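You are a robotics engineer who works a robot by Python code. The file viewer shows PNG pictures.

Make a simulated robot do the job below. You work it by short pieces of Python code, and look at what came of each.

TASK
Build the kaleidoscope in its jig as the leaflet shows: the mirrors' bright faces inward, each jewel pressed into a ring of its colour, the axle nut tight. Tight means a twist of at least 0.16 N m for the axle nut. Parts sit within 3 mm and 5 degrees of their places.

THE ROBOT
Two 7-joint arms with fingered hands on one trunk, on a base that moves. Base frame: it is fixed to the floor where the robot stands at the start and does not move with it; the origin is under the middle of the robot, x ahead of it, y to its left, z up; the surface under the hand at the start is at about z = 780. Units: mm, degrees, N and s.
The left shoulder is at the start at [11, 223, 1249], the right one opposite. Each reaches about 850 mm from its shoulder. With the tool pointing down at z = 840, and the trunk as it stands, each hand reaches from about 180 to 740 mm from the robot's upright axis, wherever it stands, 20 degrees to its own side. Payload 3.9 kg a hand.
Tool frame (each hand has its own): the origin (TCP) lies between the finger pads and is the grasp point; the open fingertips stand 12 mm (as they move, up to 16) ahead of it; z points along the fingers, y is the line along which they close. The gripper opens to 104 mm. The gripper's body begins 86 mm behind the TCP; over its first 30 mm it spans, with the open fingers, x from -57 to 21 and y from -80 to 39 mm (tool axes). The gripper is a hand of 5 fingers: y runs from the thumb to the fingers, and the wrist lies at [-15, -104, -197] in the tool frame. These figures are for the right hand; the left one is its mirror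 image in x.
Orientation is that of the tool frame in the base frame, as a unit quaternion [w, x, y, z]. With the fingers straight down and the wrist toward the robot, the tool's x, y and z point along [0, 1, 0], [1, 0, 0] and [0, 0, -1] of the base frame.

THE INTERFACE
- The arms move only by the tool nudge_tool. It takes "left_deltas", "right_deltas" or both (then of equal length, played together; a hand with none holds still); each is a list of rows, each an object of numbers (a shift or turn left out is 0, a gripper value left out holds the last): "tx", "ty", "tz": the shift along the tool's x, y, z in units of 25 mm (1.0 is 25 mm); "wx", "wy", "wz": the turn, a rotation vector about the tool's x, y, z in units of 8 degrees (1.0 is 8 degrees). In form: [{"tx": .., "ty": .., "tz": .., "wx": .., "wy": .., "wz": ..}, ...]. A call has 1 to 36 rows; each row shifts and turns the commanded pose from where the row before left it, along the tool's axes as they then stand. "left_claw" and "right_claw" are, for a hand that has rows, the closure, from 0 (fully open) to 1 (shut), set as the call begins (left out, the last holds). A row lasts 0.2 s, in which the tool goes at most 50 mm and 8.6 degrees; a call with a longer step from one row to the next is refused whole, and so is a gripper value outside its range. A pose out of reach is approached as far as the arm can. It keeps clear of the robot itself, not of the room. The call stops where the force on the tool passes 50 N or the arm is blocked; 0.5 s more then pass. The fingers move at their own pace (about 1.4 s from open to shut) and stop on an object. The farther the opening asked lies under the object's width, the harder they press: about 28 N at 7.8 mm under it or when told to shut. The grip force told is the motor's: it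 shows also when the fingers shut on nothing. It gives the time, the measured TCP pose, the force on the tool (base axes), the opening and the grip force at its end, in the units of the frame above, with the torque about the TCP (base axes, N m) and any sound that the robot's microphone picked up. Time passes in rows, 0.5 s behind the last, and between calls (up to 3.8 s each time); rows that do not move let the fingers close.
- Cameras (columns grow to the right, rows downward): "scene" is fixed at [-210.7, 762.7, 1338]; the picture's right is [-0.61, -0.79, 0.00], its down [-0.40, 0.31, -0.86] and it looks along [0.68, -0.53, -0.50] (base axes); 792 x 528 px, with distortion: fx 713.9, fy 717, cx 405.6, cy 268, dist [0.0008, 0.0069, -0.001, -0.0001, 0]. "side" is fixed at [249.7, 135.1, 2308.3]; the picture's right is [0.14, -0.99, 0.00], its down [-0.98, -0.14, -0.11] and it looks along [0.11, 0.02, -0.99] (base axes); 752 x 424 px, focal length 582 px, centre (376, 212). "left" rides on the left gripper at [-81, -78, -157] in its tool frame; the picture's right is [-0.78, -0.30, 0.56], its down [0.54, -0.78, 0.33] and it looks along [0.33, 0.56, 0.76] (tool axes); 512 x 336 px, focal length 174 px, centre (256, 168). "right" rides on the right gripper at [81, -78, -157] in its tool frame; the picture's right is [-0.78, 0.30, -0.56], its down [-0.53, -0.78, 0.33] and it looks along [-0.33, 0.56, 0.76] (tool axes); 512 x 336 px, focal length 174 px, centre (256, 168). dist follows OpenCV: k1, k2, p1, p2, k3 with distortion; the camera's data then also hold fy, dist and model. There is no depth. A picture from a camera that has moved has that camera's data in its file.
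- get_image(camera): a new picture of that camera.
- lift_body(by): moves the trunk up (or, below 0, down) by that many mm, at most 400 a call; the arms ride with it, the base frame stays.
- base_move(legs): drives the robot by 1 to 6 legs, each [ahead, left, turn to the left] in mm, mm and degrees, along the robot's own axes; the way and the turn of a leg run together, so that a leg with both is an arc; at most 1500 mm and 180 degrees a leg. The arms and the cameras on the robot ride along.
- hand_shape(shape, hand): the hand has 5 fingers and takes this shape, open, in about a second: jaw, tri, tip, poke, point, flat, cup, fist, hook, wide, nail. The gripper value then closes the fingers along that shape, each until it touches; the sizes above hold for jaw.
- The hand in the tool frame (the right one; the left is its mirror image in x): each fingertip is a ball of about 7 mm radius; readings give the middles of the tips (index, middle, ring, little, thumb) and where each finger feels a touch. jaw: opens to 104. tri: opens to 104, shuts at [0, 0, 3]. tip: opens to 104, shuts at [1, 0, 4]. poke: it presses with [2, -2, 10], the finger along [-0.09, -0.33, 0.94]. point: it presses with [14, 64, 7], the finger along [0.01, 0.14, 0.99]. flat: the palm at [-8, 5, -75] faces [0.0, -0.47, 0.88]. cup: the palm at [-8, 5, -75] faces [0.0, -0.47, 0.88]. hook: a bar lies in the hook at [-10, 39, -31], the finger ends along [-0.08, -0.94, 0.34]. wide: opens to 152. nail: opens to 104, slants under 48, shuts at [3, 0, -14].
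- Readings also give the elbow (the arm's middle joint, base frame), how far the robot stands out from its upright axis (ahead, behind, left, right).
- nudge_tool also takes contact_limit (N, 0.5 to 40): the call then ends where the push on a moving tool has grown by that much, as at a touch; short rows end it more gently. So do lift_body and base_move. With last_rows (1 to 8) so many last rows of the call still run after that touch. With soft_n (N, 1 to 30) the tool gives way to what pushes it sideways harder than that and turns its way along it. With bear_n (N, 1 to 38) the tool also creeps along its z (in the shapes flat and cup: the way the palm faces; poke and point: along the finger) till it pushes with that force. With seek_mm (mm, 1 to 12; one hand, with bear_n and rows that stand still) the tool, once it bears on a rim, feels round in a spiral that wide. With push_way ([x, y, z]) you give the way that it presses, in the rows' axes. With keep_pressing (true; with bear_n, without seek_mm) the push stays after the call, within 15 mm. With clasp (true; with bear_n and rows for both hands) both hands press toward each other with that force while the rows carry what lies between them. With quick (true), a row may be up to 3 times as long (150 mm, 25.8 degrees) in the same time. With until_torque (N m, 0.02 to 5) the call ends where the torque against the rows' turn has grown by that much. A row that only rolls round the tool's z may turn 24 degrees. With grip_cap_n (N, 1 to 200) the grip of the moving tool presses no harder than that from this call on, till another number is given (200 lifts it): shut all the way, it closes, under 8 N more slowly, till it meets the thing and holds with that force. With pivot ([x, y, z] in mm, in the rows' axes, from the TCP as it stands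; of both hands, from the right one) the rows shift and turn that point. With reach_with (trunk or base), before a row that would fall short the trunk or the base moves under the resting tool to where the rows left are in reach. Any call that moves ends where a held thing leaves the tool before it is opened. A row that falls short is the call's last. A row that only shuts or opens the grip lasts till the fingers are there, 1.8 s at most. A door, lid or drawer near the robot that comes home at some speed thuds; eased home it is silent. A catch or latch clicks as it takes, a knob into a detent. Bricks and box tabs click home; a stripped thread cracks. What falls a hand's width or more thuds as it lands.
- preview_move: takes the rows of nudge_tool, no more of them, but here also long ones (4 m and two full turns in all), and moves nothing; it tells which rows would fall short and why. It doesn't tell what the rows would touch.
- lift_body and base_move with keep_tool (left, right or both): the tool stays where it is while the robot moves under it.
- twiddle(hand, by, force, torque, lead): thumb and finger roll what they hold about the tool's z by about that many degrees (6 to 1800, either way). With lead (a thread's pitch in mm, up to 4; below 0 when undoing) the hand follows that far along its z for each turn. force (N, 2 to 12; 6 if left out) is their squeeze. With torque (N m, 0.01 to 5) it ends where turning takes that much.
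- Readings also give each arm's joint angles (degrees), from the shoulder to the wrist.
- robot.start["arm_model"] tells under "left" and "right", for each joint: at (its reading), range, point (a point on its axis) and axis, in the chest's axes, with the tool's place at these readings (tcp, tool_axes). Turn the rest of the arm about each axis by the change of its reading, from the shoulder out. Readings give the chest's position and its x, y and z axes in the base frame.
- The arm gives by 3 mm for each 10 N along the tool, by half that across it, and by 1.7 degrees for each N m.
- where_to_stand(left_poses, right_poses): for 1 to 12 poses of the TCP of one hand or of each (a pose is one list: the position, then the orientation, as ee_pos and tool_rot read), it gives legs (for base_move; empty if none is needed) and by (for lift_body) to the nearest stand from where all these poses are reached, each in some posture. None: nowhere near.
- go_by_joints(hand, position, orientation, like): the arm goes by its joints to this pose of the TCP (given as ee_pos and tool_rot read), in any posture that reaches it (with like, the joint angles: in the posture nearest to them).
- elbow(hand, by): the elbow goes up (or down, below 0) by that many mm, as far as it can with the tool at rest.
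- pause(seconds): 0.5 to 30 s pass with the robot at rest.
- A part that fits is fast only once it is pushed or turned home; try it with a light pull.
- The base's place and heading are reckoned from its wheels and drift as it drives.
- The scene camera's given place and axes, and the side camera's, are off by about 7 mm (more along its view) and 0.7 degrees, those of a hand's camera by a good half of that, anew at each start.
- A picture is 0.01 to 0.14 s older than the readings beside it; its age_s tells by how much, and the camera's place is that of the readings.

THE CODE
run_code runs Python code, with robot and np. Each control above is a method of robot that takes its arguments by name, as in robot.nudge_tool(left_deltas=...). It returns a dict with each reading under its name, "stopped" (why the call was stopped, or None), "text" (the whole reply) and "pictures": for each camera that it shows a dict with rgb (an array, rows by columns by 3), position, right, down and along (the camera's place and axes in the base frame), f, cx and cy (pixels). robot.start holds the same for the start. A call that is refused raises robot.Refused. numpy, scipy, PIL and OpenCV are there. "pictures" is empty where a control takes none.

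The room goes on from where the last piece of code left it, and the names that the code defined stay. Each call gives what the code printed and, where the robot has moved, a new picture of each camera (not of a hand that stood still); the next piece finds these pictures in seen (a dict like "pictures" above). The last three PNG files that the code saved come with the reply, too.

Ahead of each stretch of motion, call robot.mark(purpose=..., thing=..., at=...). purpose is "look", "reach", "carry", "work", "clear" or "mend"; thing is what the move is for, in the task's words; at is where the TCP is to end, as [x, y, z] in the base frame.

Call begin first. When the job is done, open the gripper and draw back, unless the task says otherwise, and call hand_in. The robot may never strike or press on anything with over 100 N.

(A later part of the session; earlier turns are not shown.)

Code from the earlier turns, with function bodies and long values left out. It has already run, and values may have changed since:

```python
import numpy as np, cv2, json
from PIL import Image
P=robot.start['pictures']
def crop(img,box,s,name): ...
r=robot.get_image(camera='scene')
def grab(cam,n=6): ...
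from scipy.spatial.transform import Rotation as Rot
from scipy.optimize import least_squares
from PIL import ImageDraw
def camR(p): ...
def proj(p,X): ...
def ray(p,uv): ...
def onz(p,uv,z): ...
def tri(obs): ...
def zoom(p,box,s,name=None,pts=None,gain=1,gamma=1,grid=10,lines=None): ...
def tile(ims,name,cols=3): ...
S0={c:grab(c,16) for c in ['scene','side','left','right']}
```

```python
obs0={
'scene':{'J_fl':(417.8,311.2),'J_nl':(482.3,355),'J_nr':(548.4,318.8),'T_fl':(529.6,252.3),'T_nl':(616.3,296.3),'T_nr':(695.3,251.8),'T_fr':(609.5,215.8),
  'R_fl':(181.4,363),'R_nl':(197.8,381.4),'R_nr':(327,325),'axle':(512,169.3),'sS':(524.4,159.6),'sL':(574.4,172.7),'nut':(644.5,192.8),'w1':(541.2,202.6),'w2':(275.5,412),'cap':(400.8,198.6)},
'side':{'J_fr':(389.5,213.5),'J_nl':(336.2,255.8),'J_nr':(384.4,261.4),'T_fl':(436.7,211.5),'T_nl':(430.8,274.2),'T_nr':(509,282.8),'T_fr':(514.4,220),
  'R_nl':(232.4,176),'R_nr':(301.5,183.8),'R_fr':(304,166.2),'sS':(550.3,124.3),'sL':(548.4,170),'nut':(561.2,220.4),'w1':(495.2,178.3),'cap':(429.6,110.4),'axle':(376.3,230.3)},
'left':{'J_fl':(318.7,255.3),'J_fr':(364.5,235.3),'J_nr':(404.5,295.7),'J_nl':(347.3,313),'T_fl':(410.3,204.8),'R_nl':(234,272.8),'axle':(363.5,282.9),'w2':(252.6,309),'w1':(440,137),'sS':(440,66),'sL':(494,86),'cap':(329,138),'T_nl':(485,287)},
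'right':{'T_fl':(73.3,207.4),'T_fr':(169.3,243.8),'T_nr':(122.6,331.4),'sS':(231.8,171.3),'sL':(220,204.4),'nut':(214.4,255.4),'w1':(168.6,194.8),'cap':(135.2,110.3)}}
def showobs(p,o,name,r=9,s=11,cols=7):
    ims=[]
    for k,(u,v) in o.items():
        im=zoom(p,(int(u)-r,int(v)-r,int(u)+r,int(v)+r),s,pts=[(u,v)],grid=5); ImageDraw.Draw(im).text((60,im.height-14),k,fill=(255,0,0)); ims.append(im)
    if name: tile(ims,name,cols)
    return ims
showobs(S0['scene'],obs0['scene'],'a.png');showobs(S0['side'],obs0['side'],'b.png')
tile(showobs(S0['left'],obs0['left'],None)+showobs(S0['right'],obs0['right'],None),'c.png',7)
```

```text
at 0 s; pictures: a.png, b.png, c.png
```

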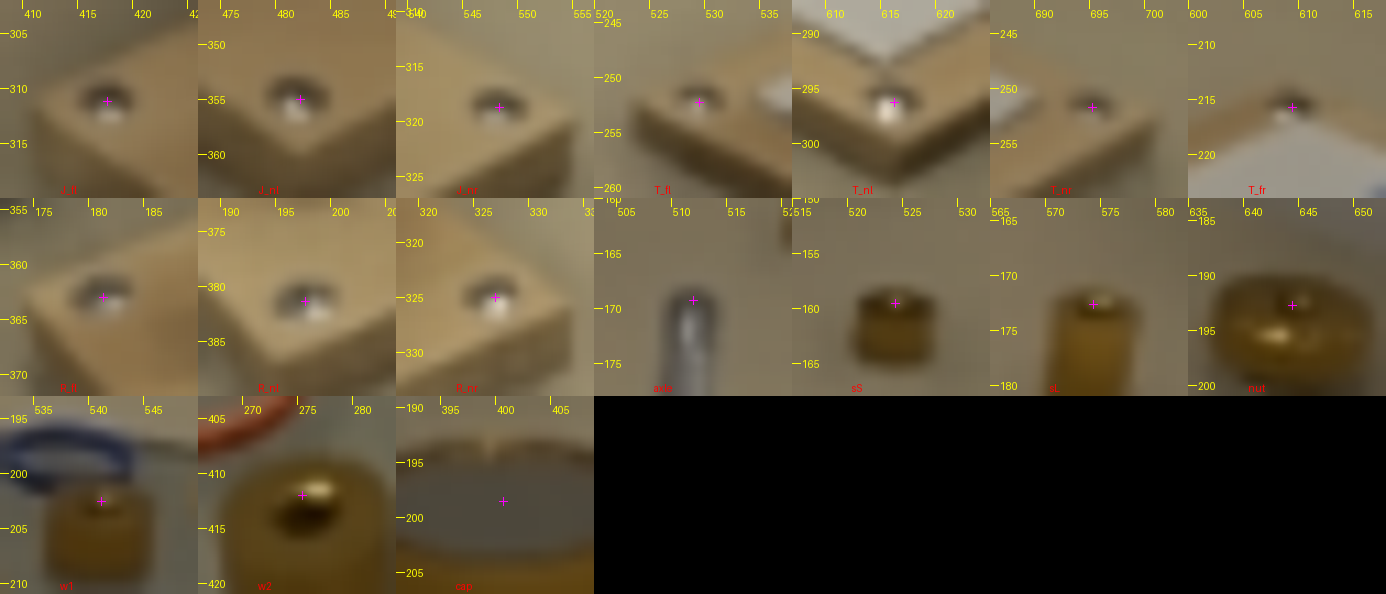

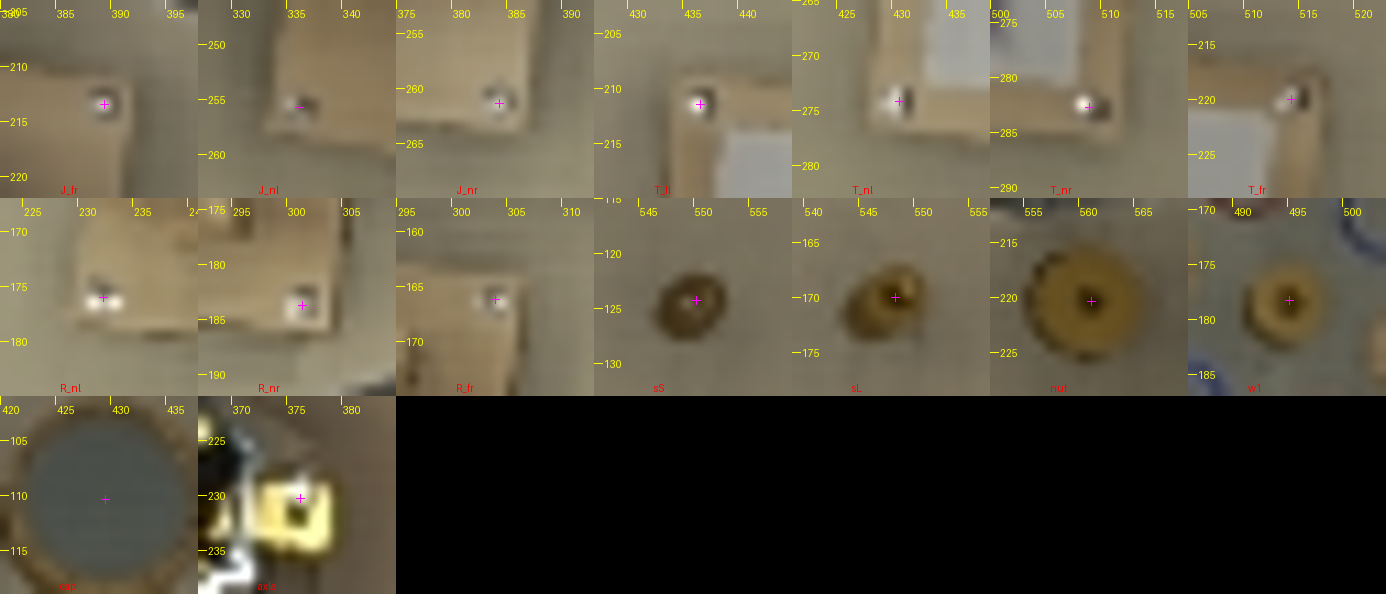

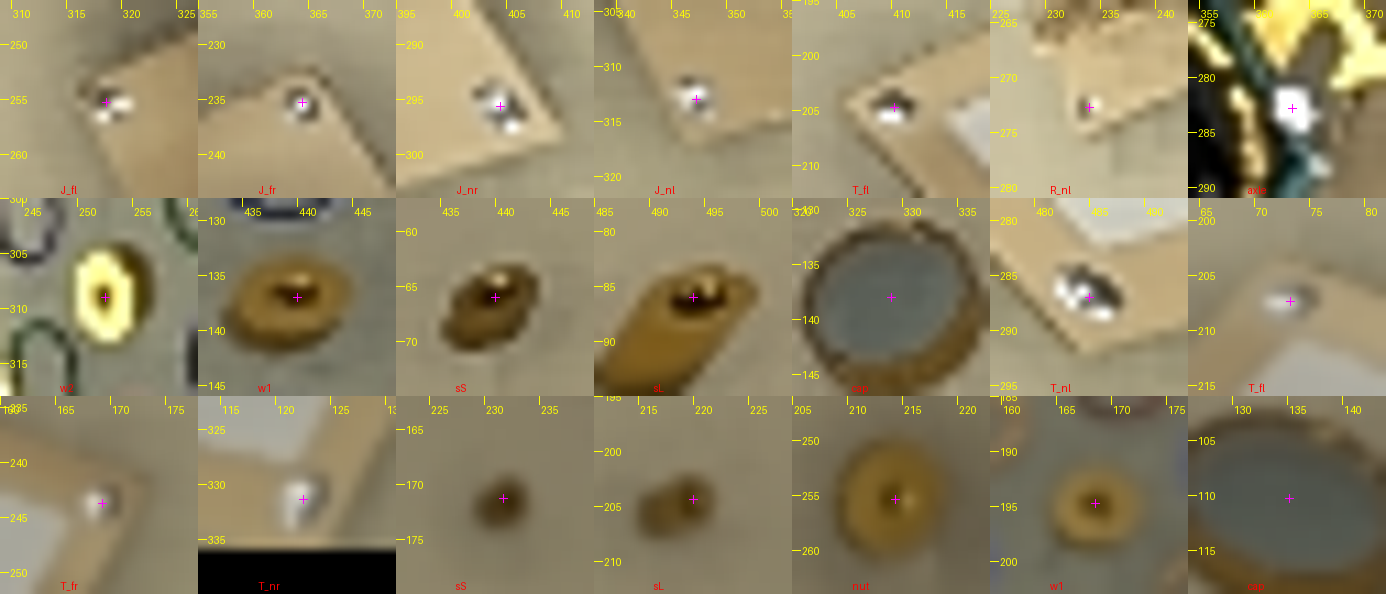

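```python
obs0['scene'].update({'w2':(275.8,413.3),'J_nl':(482.1,355.1),'J_nr':(548.2,318.9),'T_nl':(616.1,296.4),'R_fl':(181.2,363),'sS':(524.5,159.3),'sL':(574.6,172.7),'nut':(644.7,192.8)})
obs0['left'].update({'sS':(440.2,65.4),'sL':(494.4,85.6),'w1':(439.8,136.3),'cap':(328.2,137.5),'T_nl':(485,286.6),'T_fl':(410.2,204.7)})
# jewels (centroids)
jn=['Y1','G1','R1','B1','O1','G2','O2','R2','Y2','B2','P1','P2']
js={'side':[(446.2,227.1),(460.6,224.2),(476.4,230.4),(501.8,235.8),(449.6,244),(473,248.4),(489.6,242.4),(491.8,257.6),(443.6,256.8),(460,263.4),(473,260.4),(497.6,273.4)],
'scene':[(560.8,252.5),(570.2,242.9),(592,237.6),(621.4,227.2),(588,260.8),(615.4,249.8),(620.8,237.2),(644.2,244.2),(601.8,272.4),(626,266.2),(633,256.6),(672.4,250.2)],
'right':[(71,231.8),(97,232.8),(114.7,245.8),(145.2,260.4),(59.4,257.6),(94.6,270.8),(124.4,266.2),(116,288.8),(32.4,277.4),(57.2,292.2),(83.2,289.8),(111.6,315.4)]}
for c in js:
    for n,uv in zip(jn,js[c]): obs0[c][n]=uv
VIEWS=[(c,S0[c],obs0[c]) for c in obs0]
CAMS=['scene','side','left','right']
CAL={c:np.zeros(6) for c in CAMS}
def cal(cam,p,x=None):
    x=CAL[cam] if x is None else x
    R=camR(p); q=dict(p); q['position']=np.array(p['position'],float)+R.T@x[:3]
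    R2=Rot.from_rotvec(np.radians(x[3:6])).as_matrix()@R
    q['right'],q['down'],q['along']=R2; return q
PT={}
def BA(extra=None,verbose=True):
    names=sorted({n for c,p,o in VIEWS for n in o if sum(n in o2 for _,_,o2 in VIEWS)>=2})
    X0=[PT[n] if n in PT else tri([(cal(c,p),o[n]) for c,p,o in VIEWS if n in o])[0] for n in names]
    def res(x,detail=False):
        cx={c:x[6*i:6*i+6] for i,c in enumerate(CAMS)}; X=dict(zip(names,x[24:].reshape(-1,3))); r=[];D=[]
        for vi,(c,p,o) in enumerate(VIEWS):
            ns=[n for n in o if n in X]
            if not ns: continue
            e=proj(cal(c,p,cx[c]),[X[n] for n in ns])-np.array([o[n] for n in ns]); r.append(e.ravel()/0.3); D+= [(vi,c,n,np.round(ee,2)) for n,ee in zip(ns,e)]
        for c in CAMS:
            s=np.array([4,4,7,.4,.4,.4])*(1 if c in('scene','side') else .55); r.append(cx[c]/s)
        for g in (['J_fl','J_fr','J_nl','J_nr'],['T_fl','T_fr','T_nl','T_nr'],['R_fl','R_nl','R_nr','R_fr'],jn):
            z=np.array([X[n][2] for n in g if n in X]); r.append((z-z.mean())/0.2)
        if extra: r.append(np.array(extra(X,cx),float))
        return D if detail else np.concatenate(r)
    x0=np.r_[np.concatenate([CAL[c] for c in CAMS]),np.ravel(X0)]
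    s=least_squares(res,x0,loss='soft_l1',f_scale=2)
    for i,c in enumerate(CAMS): CAL[c]=s.x[6*i:6*i+6]
    PT.update(zip(names,s.x[24:].reshape(-1,3)))
    C=np.linalg.inv(s.jac.T@s.jac); sd=np.sqrt(np.diag(C))
    if verbose:
        for i,c in enumerate(CAMS): print(c,np.round(CAL[c],2),np.round(sd[6*i:6*i+6],2))
        for i,n in enumerate(names): print(n,np.round(PT[n],1),np.round(sd[24+3*i:27+3*i],1))
    D=res(s.x,True); print('rms',np.sqrt(np.mean([d[3]**2 for d in D]))); print([d for d in D if np.abs(d[3]).max()>.7])
np.set_printoptions(suppress=True,precision=2,linewidth=160)
BA()
```

```text
scene [ 2.98 -2.6  -2.93  0.14 -0.14  0.05] [2.82 3.15 4.31 0.11 0.13 0.11]
side [ 0.74 -2.88 -4.6  -0.26 -0.07 -0.42] [3.13 3.46 5.09 0.15 0.13 0.14]
left [ 1.36  1.44  6.93  0.19 -0.16  0.21] [1.75 1.76 2.64 0.14 0.12 0.13]
right [ 0.23 -0.81 -3.32  0.05 -0.1  -0.17] [1.86 1.82 2.84 0.16 0.18 0.15]
B1 [ 402.5 -176.7  797.8] [2.5 2.3 3.9]
B2 [317.3 -76.8 797.8] [2.4 2.1 3.8]
G1 [418.4 -66.6 797.8] [2.4 2.1 3.9]
G2 [ 359.7 -105.7  797.8] [2.4 2.1 3.9]
J_fl [418.5 246.6 795.3] [2.4 2.2 3.8]
J_fr [421.8 120.8 795.3] [2.4 2.  3.8]
J_nl [292.6 244.  795.3] [2.3 2.1 3.8]
J_nr [296.  118.5 795.3] [2.3 1.9 3.8]
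O1 [363.1 -43.9 797.8] [2.4 2.  3.8]
O2 [ 381.  -147.   797.8] [2.4 2.2 3.9]
P1 [ 329.  -109.2  797.8] [2.4 2.1 3.8]
P2 [ 304.3 -176.3  797.7] [2.4 2.3 3.9]
R1 [ 408.2 -108.6  797.8] [2.4 2.1 3.9]
R2 [ 343.  -157.   797.8] [2.4 2.3 3.9]
R_nl [464.6 546.1 793.6] [2.7 3.1 3.8]
R_nr [468.8 361.5 793.6] [2.6 2.5 3.8]
T_fl [444.5  -1.5 791.3] [2.4 2.  3.9]
T_fr [ 449.3 -206.3  791.3] [2.6 2.4 3.9]
T_nl [279.1  -5.4 791.2] [2.3 2.  3.9]
T_nr [ 284.5 -210.2  791.3] [2.4 2.4 3.9]
Y1 [405.5 -29.9 797.9] [2.4 2.  3.8]
Y2 [327.7 -32.5 797.9] [2.3 2.  3.8]
axle [357.4 147.7 998.2] [2.1 1.8 3. ]
cap [709.6  51.7 802.1] [3.2 2.1 4. ]
nut [ 464.  -325.8  796.6] [2.7 2.9 4.1]
sL [ 590.6 -276.9  806.7] [3.  2.8 4.1]
sS [ 715.9 -271.6  795.5] [3.5 2.9 4.3]
w1 [ 550.9 -142.4  797.5] [2.8 2.3 4. ]
w2 [354.8 501.5 796.8] [2.5 2.9 3.8]
rms 0.1174806560479407
[]
at 0 s; pictures: none, as the robot has not moved
```

```python
C0={c:cal(c,S0[c]) for c in CAMS}
sc,sd_,lf,rt=C0['scene'],C0['side'],C0['left'],C0['right']
for n,a,b in [('m1L',(186,261.3),(226,156.3)),('m1R',(207.5,254.5),(237.5,157.5)),('m2L',(233.6,245),(251,159)),('m2R',(254.2,238.5),(262.5,160.3)),('m3L',(278.4,230.5),(276,162.2)),('m3R',(296.8,224.3),(287.3,163.2)),
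  ('m2Lb',(243.8,324.5),(260,168.7)),('m2Rb',(263.6,316.5),(271.5,170)),('leafBL',(106.5,378),(206,142.8))]:
    print(n,*tri([(sc,a),(sd_,b)]))
print('leaf TL',onz(sc,(13,139.5),1000),'TR',onz(sc,(315,77),1000),'BR',onz(sc,(379,267),785))
print('hex',*tri([(sc,(467.3,224.5)),(lf,(330.3,279.5))]))
print('hex',*tri([(sc,(482.3,231.3)),(lf,(339,298))]))
print('hex',*tri([(sc,(504,230.3)),(lf,(358,302.3)),(sd_,(360.6,243))]))
print('ringc',*tri([(sc,(488.7,219.6)),(lf,(348,284.3))]))
print('table corner',*tri([(sc,(529.5,142)),(rt,(260.3,169.7)),(lf,(455.5,27.5))]))
def ortho(p,c,z,half,ppm,name=None,gamma=1,gain=1,step=10,marks=None):
    # top view: up = +x, left = +y
    n=int(2*half*ppm); i,j=np.mgrid[0:n,0:n]
    X=np.c_[(c[0]+half-(i+.5)/ppm).ravel(),(c[1]+half-(j+.5)/ppm).ravel(),np.full(n*n,z)]
    uv=(proj(p,X)-.5).astype(np.float32).reshape(n,n,2)
    img=cv2.remap(p['rgb'],uv[...,0],uv[...,1],cv2.INTER_CUBIC)
    img=np.clip(255*(img/255.*gain)**gamma,0,255).astype(np.uint8)
    im=Image.fromarray(img); d=ImageDraw.Draw(im)
    for x in range(int(np.ceil((c[0]-half)/step))*step,int(c[0]+half)+1,step):
        v=(c[0]+half-x)*ppm; d.line([(0,v),(8,v)],fill=(255,255,0)); d.text((10,v-5),str(x),fill=(255,255,0))
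    for y in range(int(np.ceil((c[1]-half)/step))*step,int(c[1]+half)+1,step):
        u=(c[1]+half-y)*ppm; d.line([(u,0),(u,8)],fill=(255,255,0)); d.text((u+2,8),str(y),fill=(255,255,0))
    if marks is not None:
        for m in marks:
            m=np.atleast_2d(m); q=[((c[1]+half-a[1])*ppm,(c[0]+half-a[0])*ppm) for a in m]
            if len(q)>1: d.line(q,fill=(255,0,255))
            else: u,v=q[0]; d.line([(u-4,v),(u+4,v)],fill=(255,0,255)); d.line([(u,v-4),(u,v+4)],fill=(255,0,255))
    if name: im.save(name)
    return im
tile([ortho(q,(357,178),930,45,6,gamma=.5) for q in (lf,sd_,sc)],'a.png')
```

```text
m1L [488.76 527.93 941.05] [array([-1. , -0.2]), array([0.38, 0.28])]
m1R [490.07 501.02 939.84] [array([-0.46, -0.09]), array([0.17, 0.14])]
m2L [490.55 468.03 941.04] [array([-0.51, -0.1 ]), array([0.2 , 0.16])]
m2R [491.38 440.63 940.31] [array([-0.3 , -0.06]), array([0.11, 0.1 ])]
m3L [491.15 407.9  940.71] [array([-0.2 , -0.04]), array([0.08, 0.07])]
m3R [492.62 381.04 940.15] [array([-0., -0.]), array([0., 0.])]
m2Lb [488.4  468.86 829.57] [array([0.24, 0.04]), array([-0.09, -0.08])]
m2Rb [489.65 439.76 828.6 ] [array([0.86, 0.15]), array([-0.32, -0.29])]
leafBL [543.89 630.07 789.66] [array([-1.08, -0.15]), array([0.4 , 0.27])]
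leaf TL [ 840.46  613.06 1000.  ] TR [ 853.86  127.39 1000.  ] BR [562.05 207.72 785.  ]
hex [369.72 207.49 935.35] [array([0.11, 0.02]), array([-0.08, -0.05])]
hex [341.67 207.35 937.16] [array([0.66, 0.11]), array([-0.49, -0.31])]
hex [328.58 181.5  935.39] [array([1.49, 0.33]), array([-0.45,  0.12]), array([-0.1 , -0.61])]
ringc [356.44 181.98 939.45] [array([1.03, 0.15]), array([-0.81, -0.47])]
table corner [ 797.64 -374.42  784.77] [array([0.31, 0.08]), array([ 0.02, -0.15]), array([-0.11,  0.08])]
at 0 s; pictures: a.png
```

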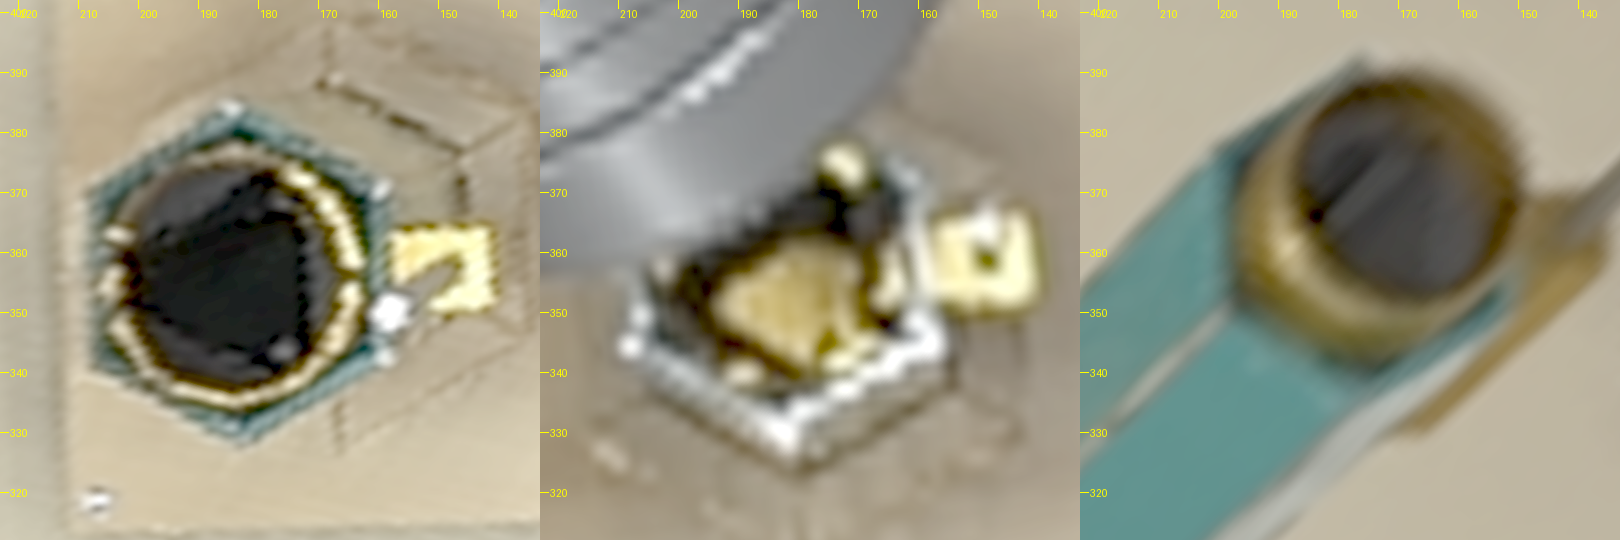

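```python
from scipy.spatial.transform import Slerp
from scipy.interpolate import CubicSpline, PchipInterpolator
ST=dict(robot.start)
def q2R(q): return Rot.from_quat([q[1],q[2],q[3],q[0]]).as_matrix()
def R2q(R): x,y,z,w=Rot.from_matrix(R).as_quat(); return [float(w),float(x),float(y),float(z)]
def Rz(a): return Rot.from_euler('z',a,degrees=True).as_matrix()
def Rx(a): return Rot.from_euler('x',a,degrees=True).as_matrix()
def Ry(a): return Rot.from_euler('y',a,degrees=True).as_matrix()
RD=np.array([[0,1,0],[1,0,0],[0,0,-1.]])
def down(yaw): return Rz(yaw)@RD
def pose(h): return np.array(ST[h+'_ee_pos'],float),q2R(ST[h+'_tool_rot'])
def upd(r):
    for k,v in r.items():
        if k!='pictures': ST[k]=v
    return r
def rowsof(p,R,poses):
    rows=[]
    for p2,R2 in poses:
        t=R.T@(np.array(p2)-p)/25; w=np.degrees(Rot.from_matrix(R.T@R2).as_rotvec())/8
        rows.append(dict(tx=float(t[0]),ty=float(t[1]),tz=float(t[2]),wx=float(w[0]),wy=float(w[1]),wz=float(w[2]))); p,R=np.array(p2,float),R2
    return rows
def plan(p,R,wps,v=35,w=7,n=None,blend=25,ease=True):
    # wps: list of (pos,R or None); polyline with rounded corners, eased ends
    Ps=[np.array(p,float)];Rs=[R]
    for a,b in wps: Ps.append(np.array(a,float)); Rs.append(Rs[-1] if b is None else b)
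    c=[max(np.linalg.norm(Ps[i+1]-Ps[i])/v,np.degrees(Rot.from_matrix(Rs[i].T@Rs[i+1]).magnitude())/w,1e-3) for i in range(len(Ps)-1)]
    T=np.r_[0,np.cumsum(c)]; sl=Slerp(T,Rot.from_matrix(Rs)); Pa=np.array(Ps)
    lin=lambda t:np.array([np.interp(t,T,Pa[:,k]) for k in range(3)])
    def at(t):
        for i in range(1,len(T)-1):
            b=min(blend/v,c[i-1]/2,c[i]/2)
            if abs(t-T[i])<b:
                s=(t-T[i]+b)/(2*b); return (1-s)**2*lin(T[i]-b)+2*s*(1-s)*Pa[i]+s*s*lin(T[i]+b)
        return lin(t)
    if n is None: n=int(np.ceil(T[-1]))+(2 if ease else 0)
    n=max(n,1); sp=np.ones(n)
    if ease and n>=3:
        for k,f in enumerate((.35,.7)):
            sp[k]=min(sp[k],f); sp[-1-k]=min(sp[-1-k],f)
    ts=np.minimum(np.cumsum(sp)/sp.sum()*T[-1],T[-1])
    return [(at(t),sl(t).as_matrix()) for t in ts]
def yawof(R): return np.degrees(np.arctan2(R[1,1],R[0,1]))
def rep(r,hs=('left','right')):
    print('t',r.get('t'),'stopped:',r.get('stopped'),{k:v for k,v in r.items() if k not in robot.start and k!='pictures'})
    for h in hs:
        p,R=pose(h); print(' ',h,p,'yaw %.1f'%yawof(R),'z',np.round(R[:,2],3).tolist(),'F',r.get(h+'_wrist_force'),'M',r.get(h+'_moment'),'open',r.get(h+'_opening'),'grip',r.get(h+'_gripper_force'),'\n    q',r.get(h+'_joint angles'),'elbow',r.get(h+'_elbow'))
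def prev(h,wps,**k):
    p,R=pose(h); rows=rowsof(p,R,[(a,b) for a,b in wps]); r=robot.preview_move(**{h+'_deltas':rows}); print(r['text']); return r
TUBE=np.array([357.2,182.5]); JY=1.35
prev('left',[((435,263,920),down(0)),((492,394,930),down(1.5)),((492,394,1000),down(1.5)),((400,250,1095),down(31)),((365,187,1095),down(31)),((365,187,945),down(31))])
prev('left',[((492,454,930),down(1.5)),((492,454,1000),down(1.5)),((400,250,1095),down(-29)),((349,187,1095),down(-29)),((349,187,945),down(-29))])
prev('left',[((492,514,930),down(1.5)),((492,514,1000),down(1.5)),((400,250,1095),down(-60)),((357,173,1095),down(-89)),((357,173,945),down(-89))])
```

```text
every row is in reach
left fingertips at the last pose, as now bent (base frame): [[417.0, 212.0, 943.0], [409.0, 227.0, 942.0], [401.0, 242.0, 946.0], [391.0, 253.0, 965.0], [313.0, 157.0, 944.0]]
every row is in reach
left fingertips at the last pose, as now bent (base frame): [[396.0, 154.0, 943.0], [405.0, 168.0, 942.0], [414.0, 182.0, 946.0], [418.0, 197.0, 965.0], [296.0, 216.0, 944.0]]
every row is in reach
left fingertips at the last pose, as now bent (base frame): [[351.0, 115.0, 943.0], [368.0, 114.0, 942.0], [385.0, 114.0, 946.0], [400.0, 117.0, 965.0], [355.0, 232.0, 944.0]]
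at 0 s; pictures: scene, side
```

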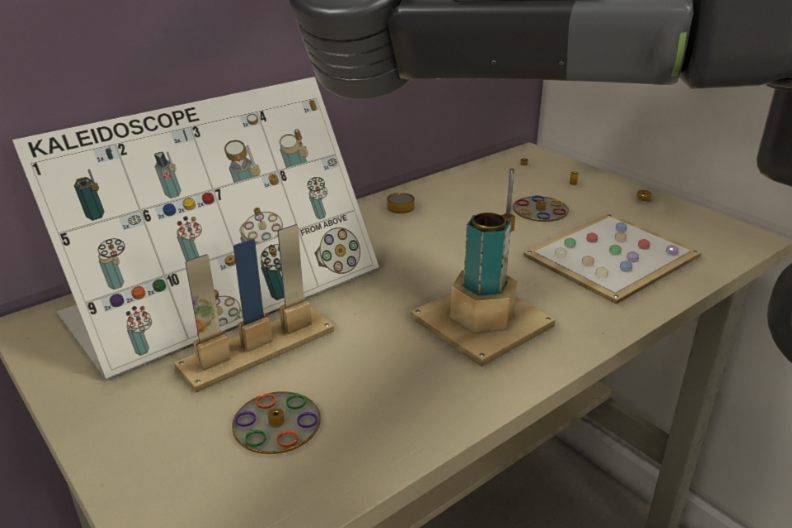

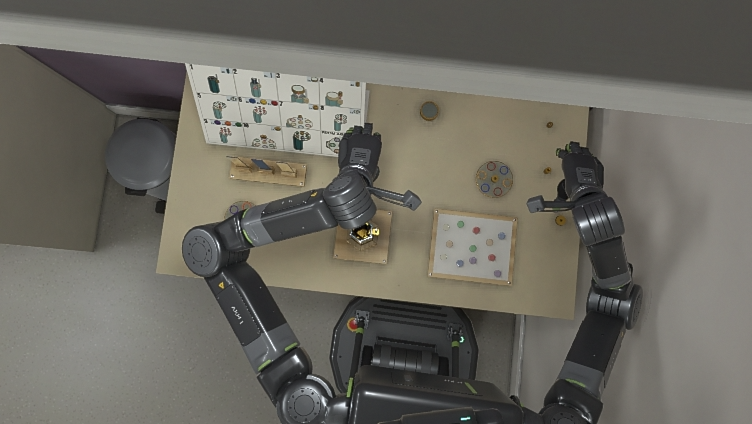

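```python
CMD={}
def go(h,wps,claw=None,v=35,w=7,n=None,blend=25,ease=True,tail=0,start=None,show=True,**kw):
    p,R=pose(h) if start is None else start
    poses=plan(p,R,wps,v,w,n,blend,ease); poses+= [poses[-1]]*tail
    rows=rowsof(p,R,poses); a={h+'_deltas':rows}
    if claw is not None: a[h+'_claw']=float(claw)
    r=upd(robot.nudge_tool(**a,**kw)); CMD[h]=poses[-1]
    if show: print('rows',len(rows),'err',pose(h)[0]-poses[-1][0],'rot err',np.degrees(Rot.from_matrix(pose(h)[1]@poses[-1][1].T).as_rotvec())); rep(r,(h,))
    return r
def snap(cam,n=8):
    p=grab(cam,n); p['st']=dict(ST); return p
robot.mark(purpose='reach',thing='first mirror',at=[492,394,930])
r=upd(robot.hand_shape(shape='tri',hand='left')); print(r['text'])
r=go('left',[((440,268,915),down(0))],claw=0.65); print(r['text'])
L1=snap('left',12); SD1=snap('side'); SC1=snap('scene')
print(L1['position'],pose('left')[1].T@(L1['position']-pose('left')[0]))
u,v=proj(cal('left',L1),[(357,182,936)])[0]
zoom(L1,(u-60,v-60,u+60,v+60),9,'a.png',gamma=.5)
ortho(cal('left',L1),(357,178),936,45,11,'b.png',gamma=.45)
```

```text
t: 0.9
left_ee_pos: [469.5, 176.7, 1177.1]
left_tool_rot: [-0.001, 0.706, 0.708, -0.001]
left_wrist_force: [0.4, 0.0, 0.0]
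left_moment: [0.0, 0.03, -0.01]
left_opening: 101.8
left_gripper_force: 0.0
left_shape: tri
left_fingertips: [[-7.9, 58.0, 3.0], [9.4, 58.9, 4.2], [24.9, -8.8, -49.7], [36.1, -9.2, -55.5], [-0.6, -58.9, 2.5]]
left_joint angles: [82.7, 43.2, -55.6, 114.4, 61.7, -102.6, 58.4]
left_elbow: [259.6, 432.8, 1225.9]
right_ee_pos: [498.1, -211.2, 1135.6]
right_tool_rot: [0.0, 0.707, 0.707, 0.0]
right_wrist_force: [-0.5, -0.5, 0.5]
right_moment: [0.03, 0.02, -0.01]
right_opening: 103.6
right_gripper_force: 0.0
right_shape: jaw
right_fingertips: [[6.5, 58.1, 2.9], [-10.8, 59.5, 4.2], [-28.4, 59.7, -0.8], [-43.2, 57.1, -19.1], [0.2, -59.0, 1.8]]
right_joint angles: [55.5, 26.6, -21.9, 110.9, 34.5, -115.3, 31.4]
right_elbow: [268.4, -362.2, 1097.1]
trunk travel left (down, up): [-363.0, 28.0]
robot x, y, heading: [-0.4, -2.7, -0.0]
stands out: [575.0, 324.0, 511.0, 437.0]
chest position: [-27.5, 0.8, 1248.4]
chest axes: [[1.0, 0.0, -0.0054], [0.0, 1.0, -0.0002], [0.0054, 0.0002, 1.0]]
rows 10 err [ 0.3 -2.2  0.6] rot err [-0.    0.16  0.16]
t 4.0 stopped: None {"left joints allow a turn about the tool's z of": [210.0, -120.0]}
  left [440.3 265.8 915.6] yaw 0.2 z [-0.003, -0.0, -1.0] F [0.2, 0.1, -0.9] M [0.02, -0.02, -0.03] open 37.7 grip 0.0 
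    q [46.5, 63.2, -64.7, 118.8, 35.3, -65.0, 60.3] elbow [136.0, 505.5, 1142.3]
t: 4.0
left_ee_pos: [440.3, 265.8, 915.6]
left_tool_rot: [-0.001, 0.706, 0.708, -0.001]
left_wrist_force: [0.2, 0.1, -0.9]
left_moment: [0.02, -0.02, -0.03]
left_opening: 37.7
left_gripper_force: 0.0
left_shape: tri
left_fingertips: [[-8.0, 25.2, 3.6], [9.4, 24.4, 3.0], [25.1, -7.1, -55.2], [36.9, -7.4, -61.9], [-0.1, -25.8, 3.4]]
left_joint angles: [46.5, 63.2, -64.7, 118.8, 35.3, -65.0, 60.3]
left_elbow: [136.0, 505.5, 1142.3]
right_ee_pos: [498.6, -209.5, 1136.6]
right_tool_rot: [0.0, 0.707, 0.707, 0.0]
right_wrist_force: [-0.3, 0.0, -0.8]
right_moment: [0.03, 0.02, 0.02]
right_opening: 103.6
right_gripper_force: 0.0
right_shape: jaw
right_fingertips: [[6.5, 58.1, 2.9], [-10.8, 59.5, 4.2], [-28.4, 59.7, -0.8], [-43.2, 57.1, -19.1], [0.2, -59.0, 1.8]]
right_joint angles: [55.3, 26.6, -22.0, 110.8, 34.4, -115.0, 31.4]
right_elbow: [264.7, -362.1, 1098.2]
left joints allow a turn about the tool's z of: [210.0, -120.0]
trunk travel left (down, up): [-363.0, 28.0]
robot x, y, heading: [-0.4, -2.7, -0.0]
stands out: [575.0, 323.0, 582.0, 436.0]
chest position: [-27.9, 1.6, 1249.8]
chest axes: [[1.0, 0.0, -0.0046], [0.0, 1.0, -0.0006], [0.0046, 0.0006, 1.0]]
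[ 362.2  184.  1073.5] [ -81.58  -78.78 -157.68]
at 4 s; pictures: scene, left, side, a.png, b.png
```

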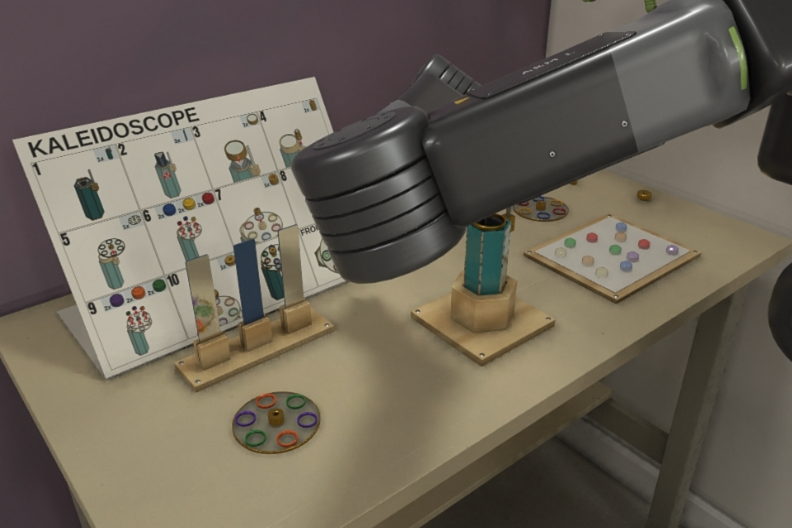

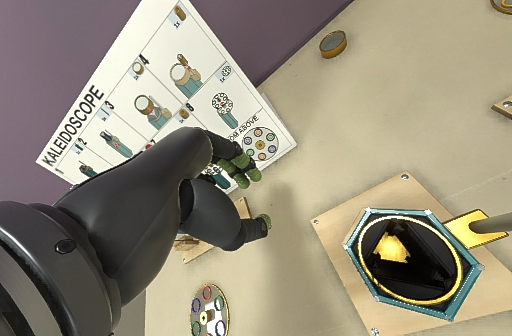

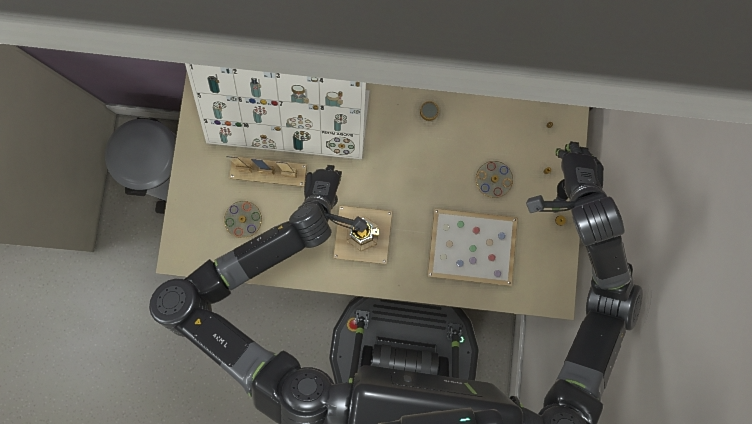

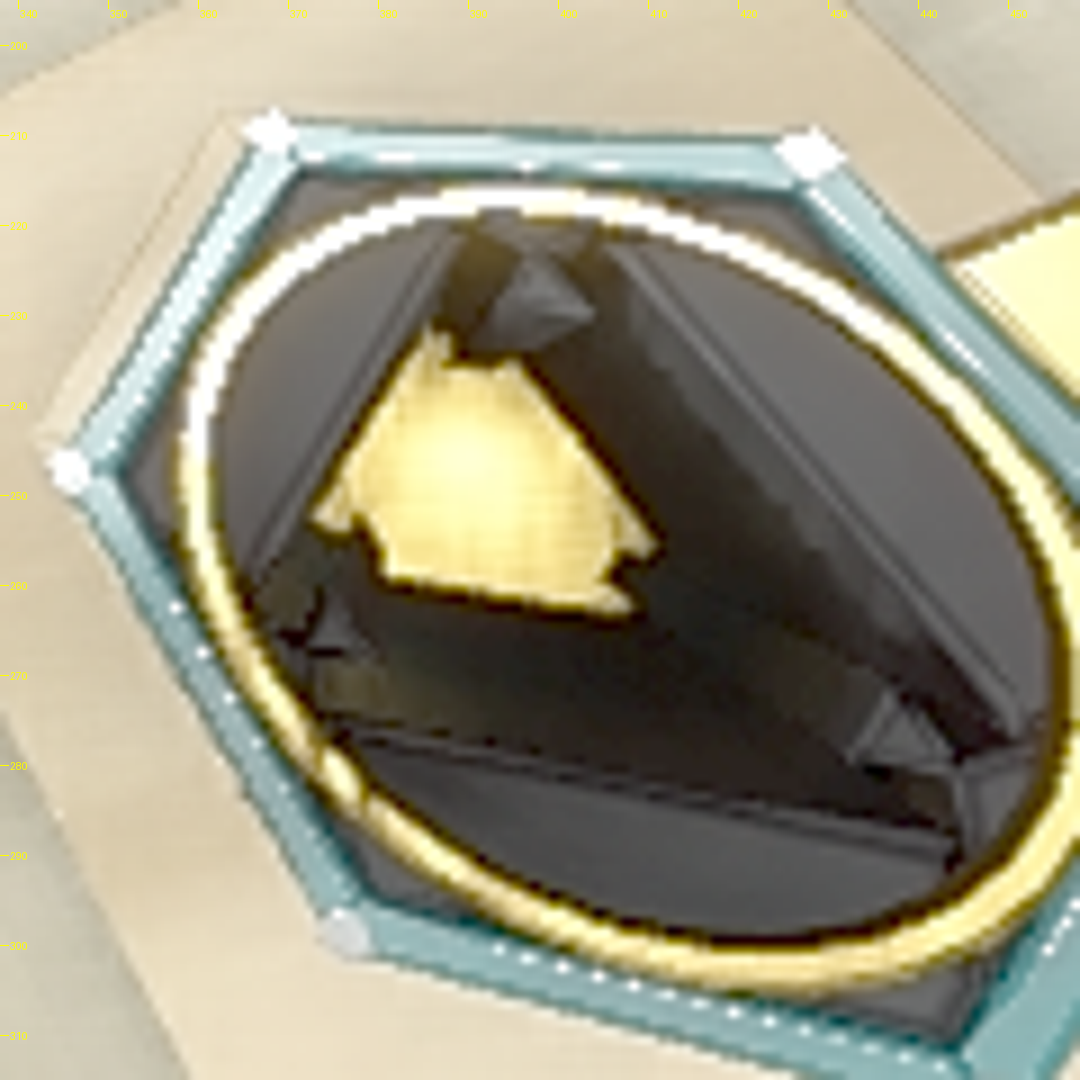

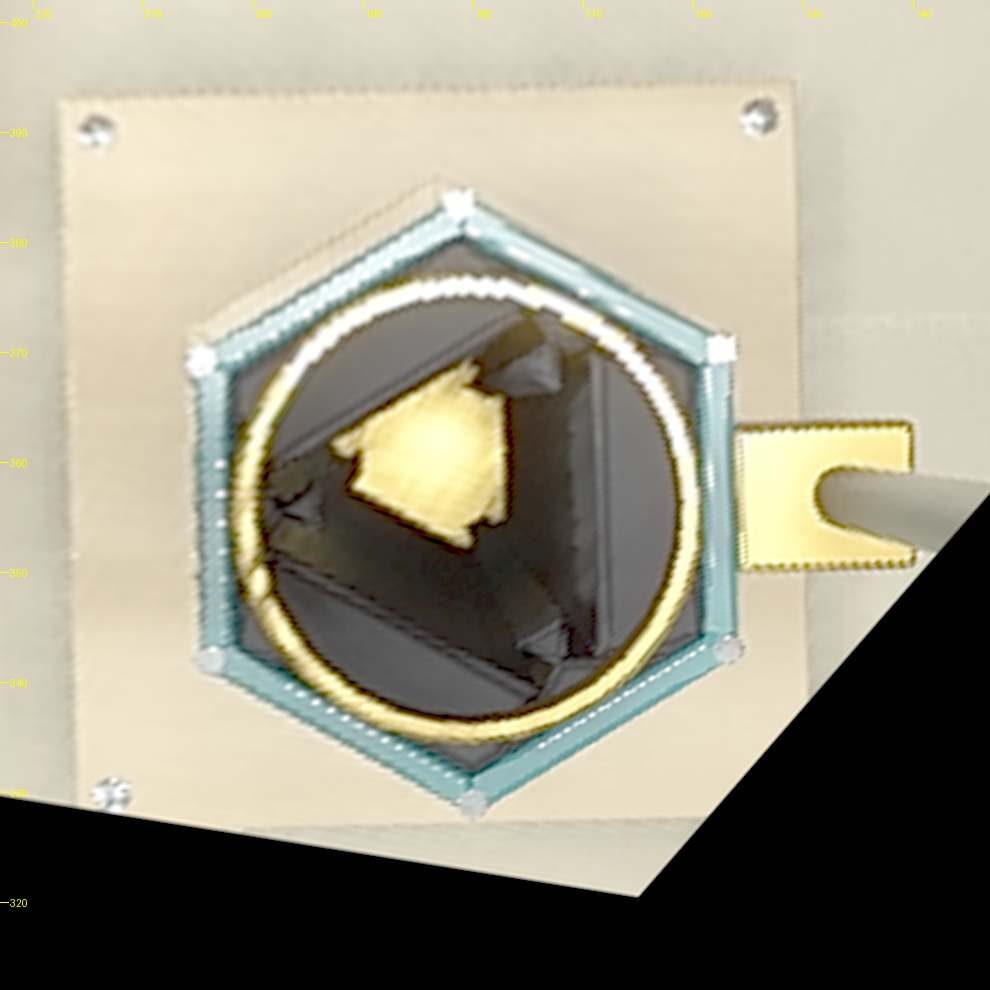

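```python
print(S0['left']['position'],S0['right']['position'],P['left']['position'],P['right']['position'])
for i in range(3):
    p=robot.get_image(camera='left')['pictures']['left']; print(p['position'],np.round(p['along'],4).tolist())
print('R in tool',np.round(camR(L1)@pose('left')[1],4).tolist()); print(np.round(camR(S0['left'])@q2R(robot.start['left_tool_rot']),4).tolist())
def pred(cam,p,names):
    q=cal(cam,p); o={}
    for n in names:
        if ((PT[n]-q['position'])@q['along'])<10: continue
        u,v=proj(q,[PT[n]])[0]
        if 2<u<p['rgb'].shape[1]-2 and 2<v<p['rgb'].shape[0]-2: o[n]=(round(u,1),round(v,1))
    return o
o=pred('left',L1,PT.keys()); print(o)
showobs(L1,o,'a.png',r=10,s=12,cols=5)
zoom(L1,(120,0,310,200),7,'b.png')
```

```text
[ 391.    94.9 1333.1] [ 420.8 -130.9 1293.2] [ 391.    94.9 1333.1] [ 420.8 -130.9 1293.2]
[ 362.2  184.  1073.5] [0.5538, 0.3326, -0.7633]
[ 362.2  184.  1073.5] [0.5538, 0.3326, -0.7633]
[ 362.2  184.  1073.5] [0.5538, 0.3326, -0.7633]
R in tool [[-0.7768, -0.2975, 0.5551], [0.5357, -0.7755, 0.3341], [0.331, 0.5569, 0.7618]]
[[-0.7743, -0.2969, 0.5588], [0.537, -0.7756, 0.3319], [0.3349, 0.5571, 0.7599]]
{'J_fl': (np.float64(314.3), np.float64(222.0)), 'J_fr': (np.float64(402.7), np.float64(176.6)), 'J_nl': (np.float64(372.5), np.float64(332.1)), 'R_nl': (np.float64(183.4), np.float64(260.1)), 'R_nr': (np.float64(246.8), np.float64(222.7)), 'T_fl': (np.float64(503.9), np.float64(104.4)), 'cap': (np.float64(330.4), np.float64(41.5)), 'w2': (np.float64(202.3), np.float64(318.2))}
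at 4 s; pictures: a.png, b.png
```

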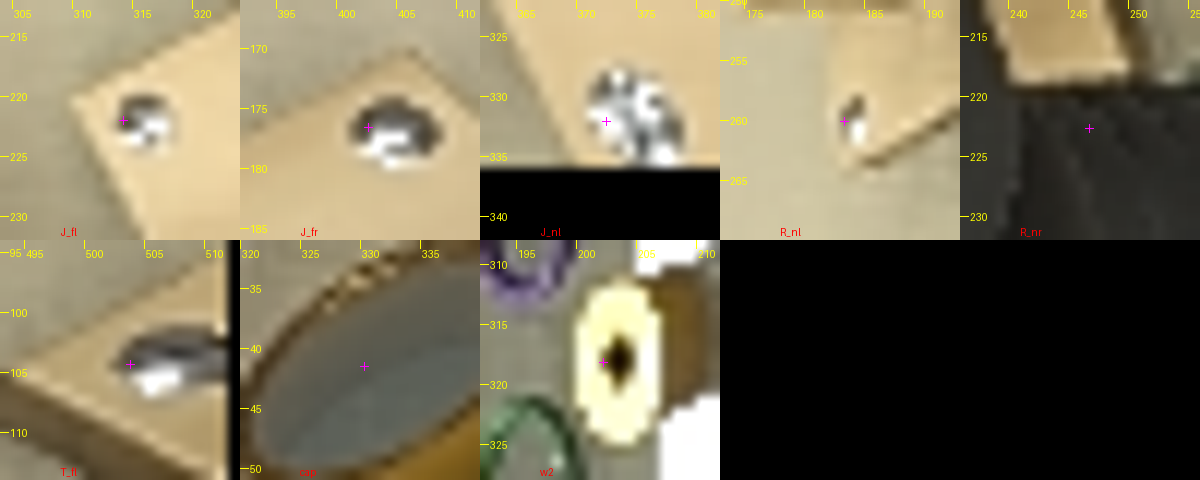

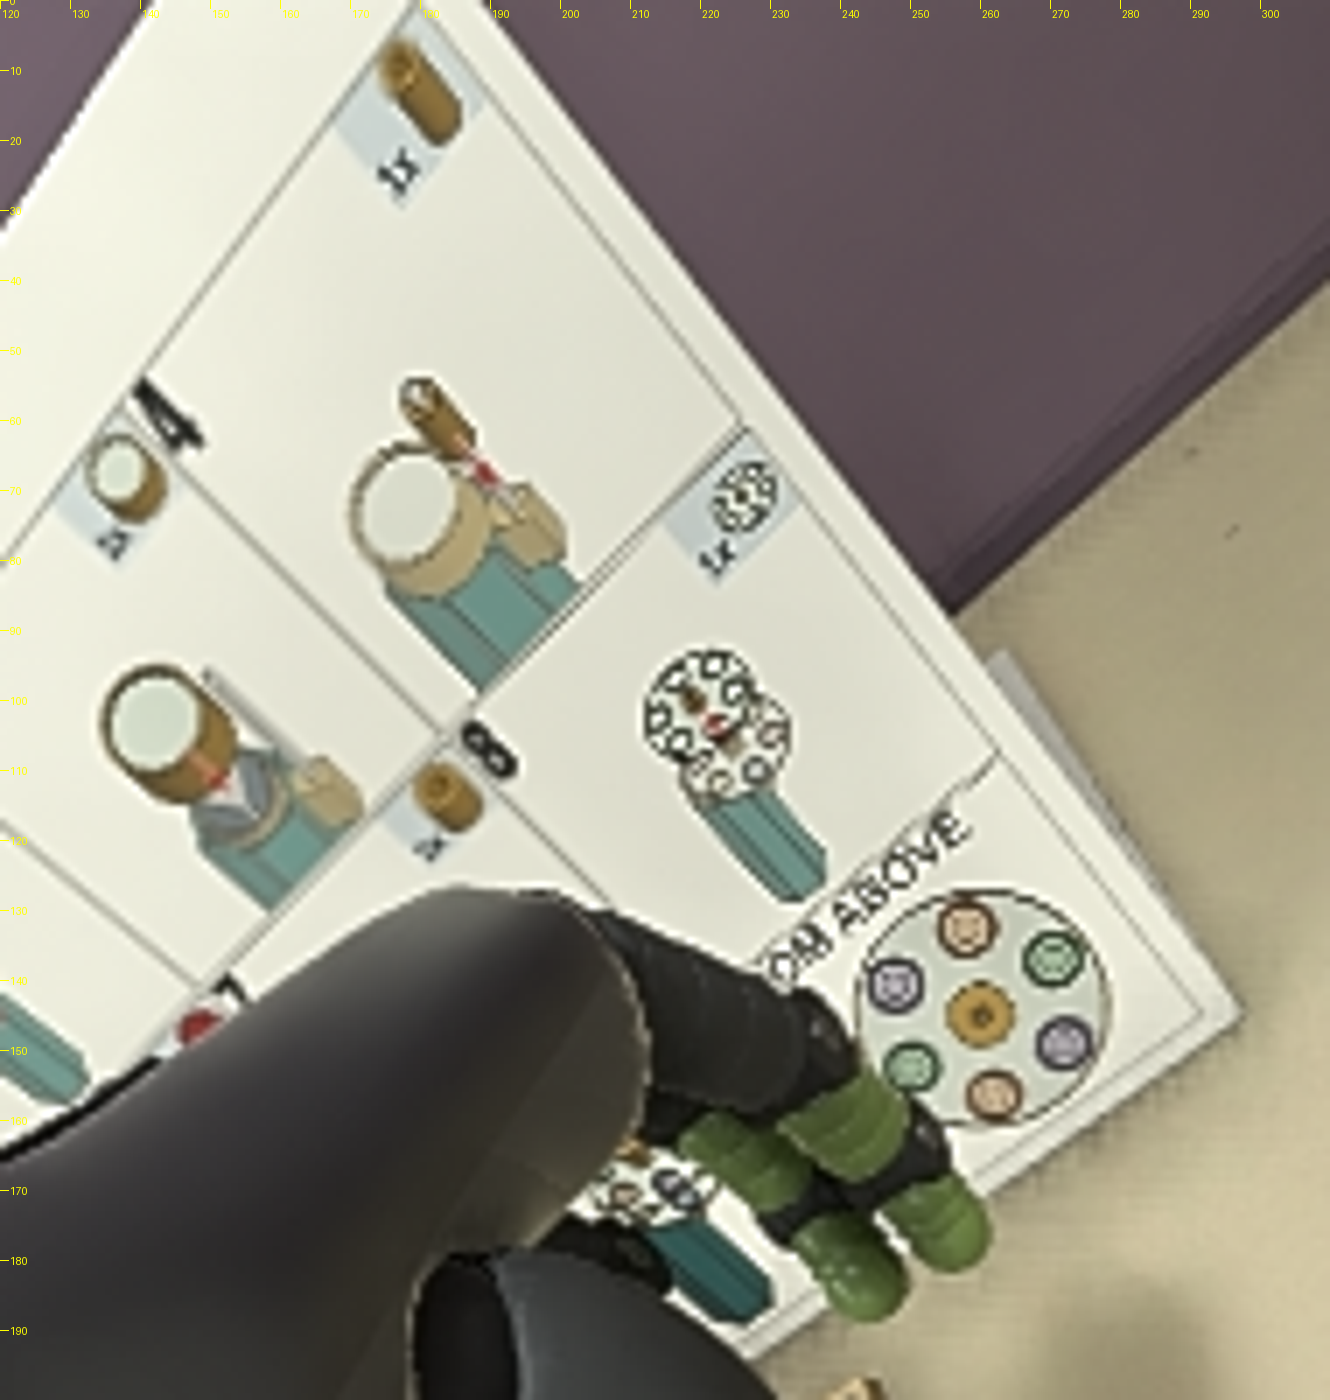

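```python
VIEWS.append(('left',L1,{'J_fl':(316.0,222.2),'J_fr':(404.9,177.1),'J_nl':(374.9,332.3),'R_nl':(184.2,260.0),'w2':(203.6,318.1),'cap':(332.2,41.0),
   'H0':(368.3,209.4),'H1':(345.5,247.2),'H2':(376.3,298.6),'H5':(427.8,211.9)}))
obs0['left'].update({'H0':(338.2,266.6),'H5':(355.5,270.0),'H4':(365.8,288.0)})
VN={}  # per view pose noise
def vcam(i):
    c,p,o=VIEWS[i]; return cal(c,p,CAL[c]+VN.get(i,np.zeros(6)))
def BA(extra=None,verbose=True,show=None):
    names=sorted({n for c,p,o in VIEWS for n in o if sum(n in o2 for _,_,o2 in VIEWS)>=2})
    X0=[PT[n] if n in PT else tri([(cal(c,p),o[n]) for c,p,o in VIEWS if n in o])[0] for n in names]
    hv=[i for i,(c,p,o) in enumerate(VIEWS) if c in('left','right')]; k0=24+6*len(hv)
    def res(x,detail=False):
        cx={c:x[6*i:6*i+6] for i,c in enumerate(CAMS)}; X=dict(zip(names,x[k0:].reshape(-1,3))); r=[];D=[]
        vn={i:x[24+6*j:30+6*j] for j,i in enumerate(hv)}
        for vi,(c,p,o) in enumerate(VIEWS):
            ns=[n for n in o if n in X]
            if not ns: continue
            e=proj(cal(c,p,cx[c]+vn.get(vi,0)),[X[n] for n in ns])-np.array([o[n] for n in ns]); r.append(e.ravel()/0.25)
            if detail: D+= [(vi,c,n,np.round(ee,2)) for n,ee in zip(ns,e)]
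        for c in CAMS:
            s=np.array([4,4,7,.4,.4,.4])*(1 if c in('scene','side') else .55); r.append(cx[c]/s)
        for i in hv: r.append(vn[i]/np.array([.6,.6,.6,.12,.12,.12]))
        for g in (['J_fl','J_fr','J_nl','J_nr'],['T_fl','T_fr','T_nl','T_nr'],['R_fl','R_nl','R_nr','R_fr'],jn,['H%d'%i for i in range(6)]):
            z=np.array([X[n][2] for n in g if n in X]); r.append((z-z.mean())/0.2)
        if extra: r.append(np.array(extra(X,cx),float))
        return D if detail else np.concatenate(r)
    x0=np.r_[np.concatenate([CAL[c] for c in CAMS]),np.concatenate([VN.get(i,np.zeros(6)) for i in hv]),np.ravel(X0)]
    s=least_squares(res,x0,loss='soft_l1',f_scale=2)
    for i,c in enumerate(CAMS): CAL[c]=s.x[6*i:6*i+6]
    for j,i in enumerate(hv): VN[i]=s.x[24+6*j:30+6*j]
    PT.update(zip(names,s.x[k0:].reshape(-1,3)))
    C=np.linalg.inv(s.jac.T@s.jac); sd=np.sqrt(np.diag(C))
    if verbose:
        for i,c in enumerate(CAMS): print(c,np.round(CAL[c],2),np.round(sd[6*i:6*i+6],2))
        for i in hv: print(' view',i,VIEWS[i][0],VN[i])
        for i,n in enumerate(names):
            if show is None or n in show: print(n,np.round(PT[n],1),np.round(sd[k0+3*i:k0+3+3*i],1))
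    D=res(s.x,True); print('rms',np.sqrt(np.mean([d[3]**2 for d in D]))); print([d for d in D if np.abs(d[3]).max()>.7])
BA(show=['J_fl','J_fr','J_nl','J_nr','H0','H5','axle','R_nl','R_nr','cap','w1','w2','T_fl','sS'])
q=vcam(4)
for n in ['H0','H1','H2','H5']: print(n,onz(q,VIEWS[4][2][n],PT['H0'][2]))
# fingertips predicted in camera
p,R=pose('left'); ft=p+np.array(ST['left_fingertips'])@R.T
zoom(L1,(215,150,295,250),10,'a.png',pts=proj(q,ft))
ortho(q,(356,181),PT['H0'][2],28,20,'b.png',gamma=.6,gain=4,step=5)
```

```text
scene [ 3.39 -2.23 -2.16  0.12 -0.17  0.08] [2.73 2.57 3.24 0.1  0.13 0.1 ]
side [ 0.31 -3.61 -4.38 -0.21 -0.12 -0.43] [2.95 3.39 3.76 0.14 0.12 0.14]
left [ 0.93  1.42  7.17  0.17 -0.15  0.23] [1.71 1.73 2.63 0.13 0.13 0.14]
right [ 0.42 -0.38 -3.21  0.07 -0.12 -0.11] [1.84 1.78 2.7  0.17 0.18 0.16]
 view 2 left [ 0.46 -0.05  0.11  0.03 -0.13  0.02]
 view 3 right [ 0.03 -0.03 -0.07  0.02 -0.03 -0.03]
 view 4 left [-0.38  0.15  0.02  0.02  0.07  0.05]
H0 [384.  182.  935.8] [2.1 1.8 2.9]
H5 [370.8 158.1 935.8] [2.1 1.8 2.9]
J_fl [418.  245.6 795. ] [2.2 1.9 2.9]
J_fr [421.2 120.1 794.9] [2.2 1.8 2.9]
J_nl [292.4 242.9 794.9] [2.2 1.9 2.9]
J_nr [295.7 117.4 795. ] [2.2 1.8 2.9]
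R_nl [464.2 545.  793.2] [2.4 2.4 2.9]
R_nr [468.4 360.4 793.3] [2.4 2.1 2.9]
T_fl [444.2  -2.5 791.2] [2.3 1.9 2.9]
axle [357.2 147.  997.9] [2.1 1.7 2.5]
cap [709.2  50.5 801.9] [2.7 2.1 3. ]
sS [ 715.6 -272.7  795.4] [3.  2.5 3.2]
w1 [ 550.5 -143.4  797.4] [2.5 2.1 3.1]
w2 [354.5 500.3 796.2] [2.3 2.3 2.9]
rms 0.11840995890273308
[]
H0 [384.05 181.94 935.8 ]
H1 [369.69 205.69 935.8 ]
H2 [342.41 204.73 935.8 ]
H5 [370.85 158.17 935.8 ]
at 4 s; pictures: a.png, b.png
```

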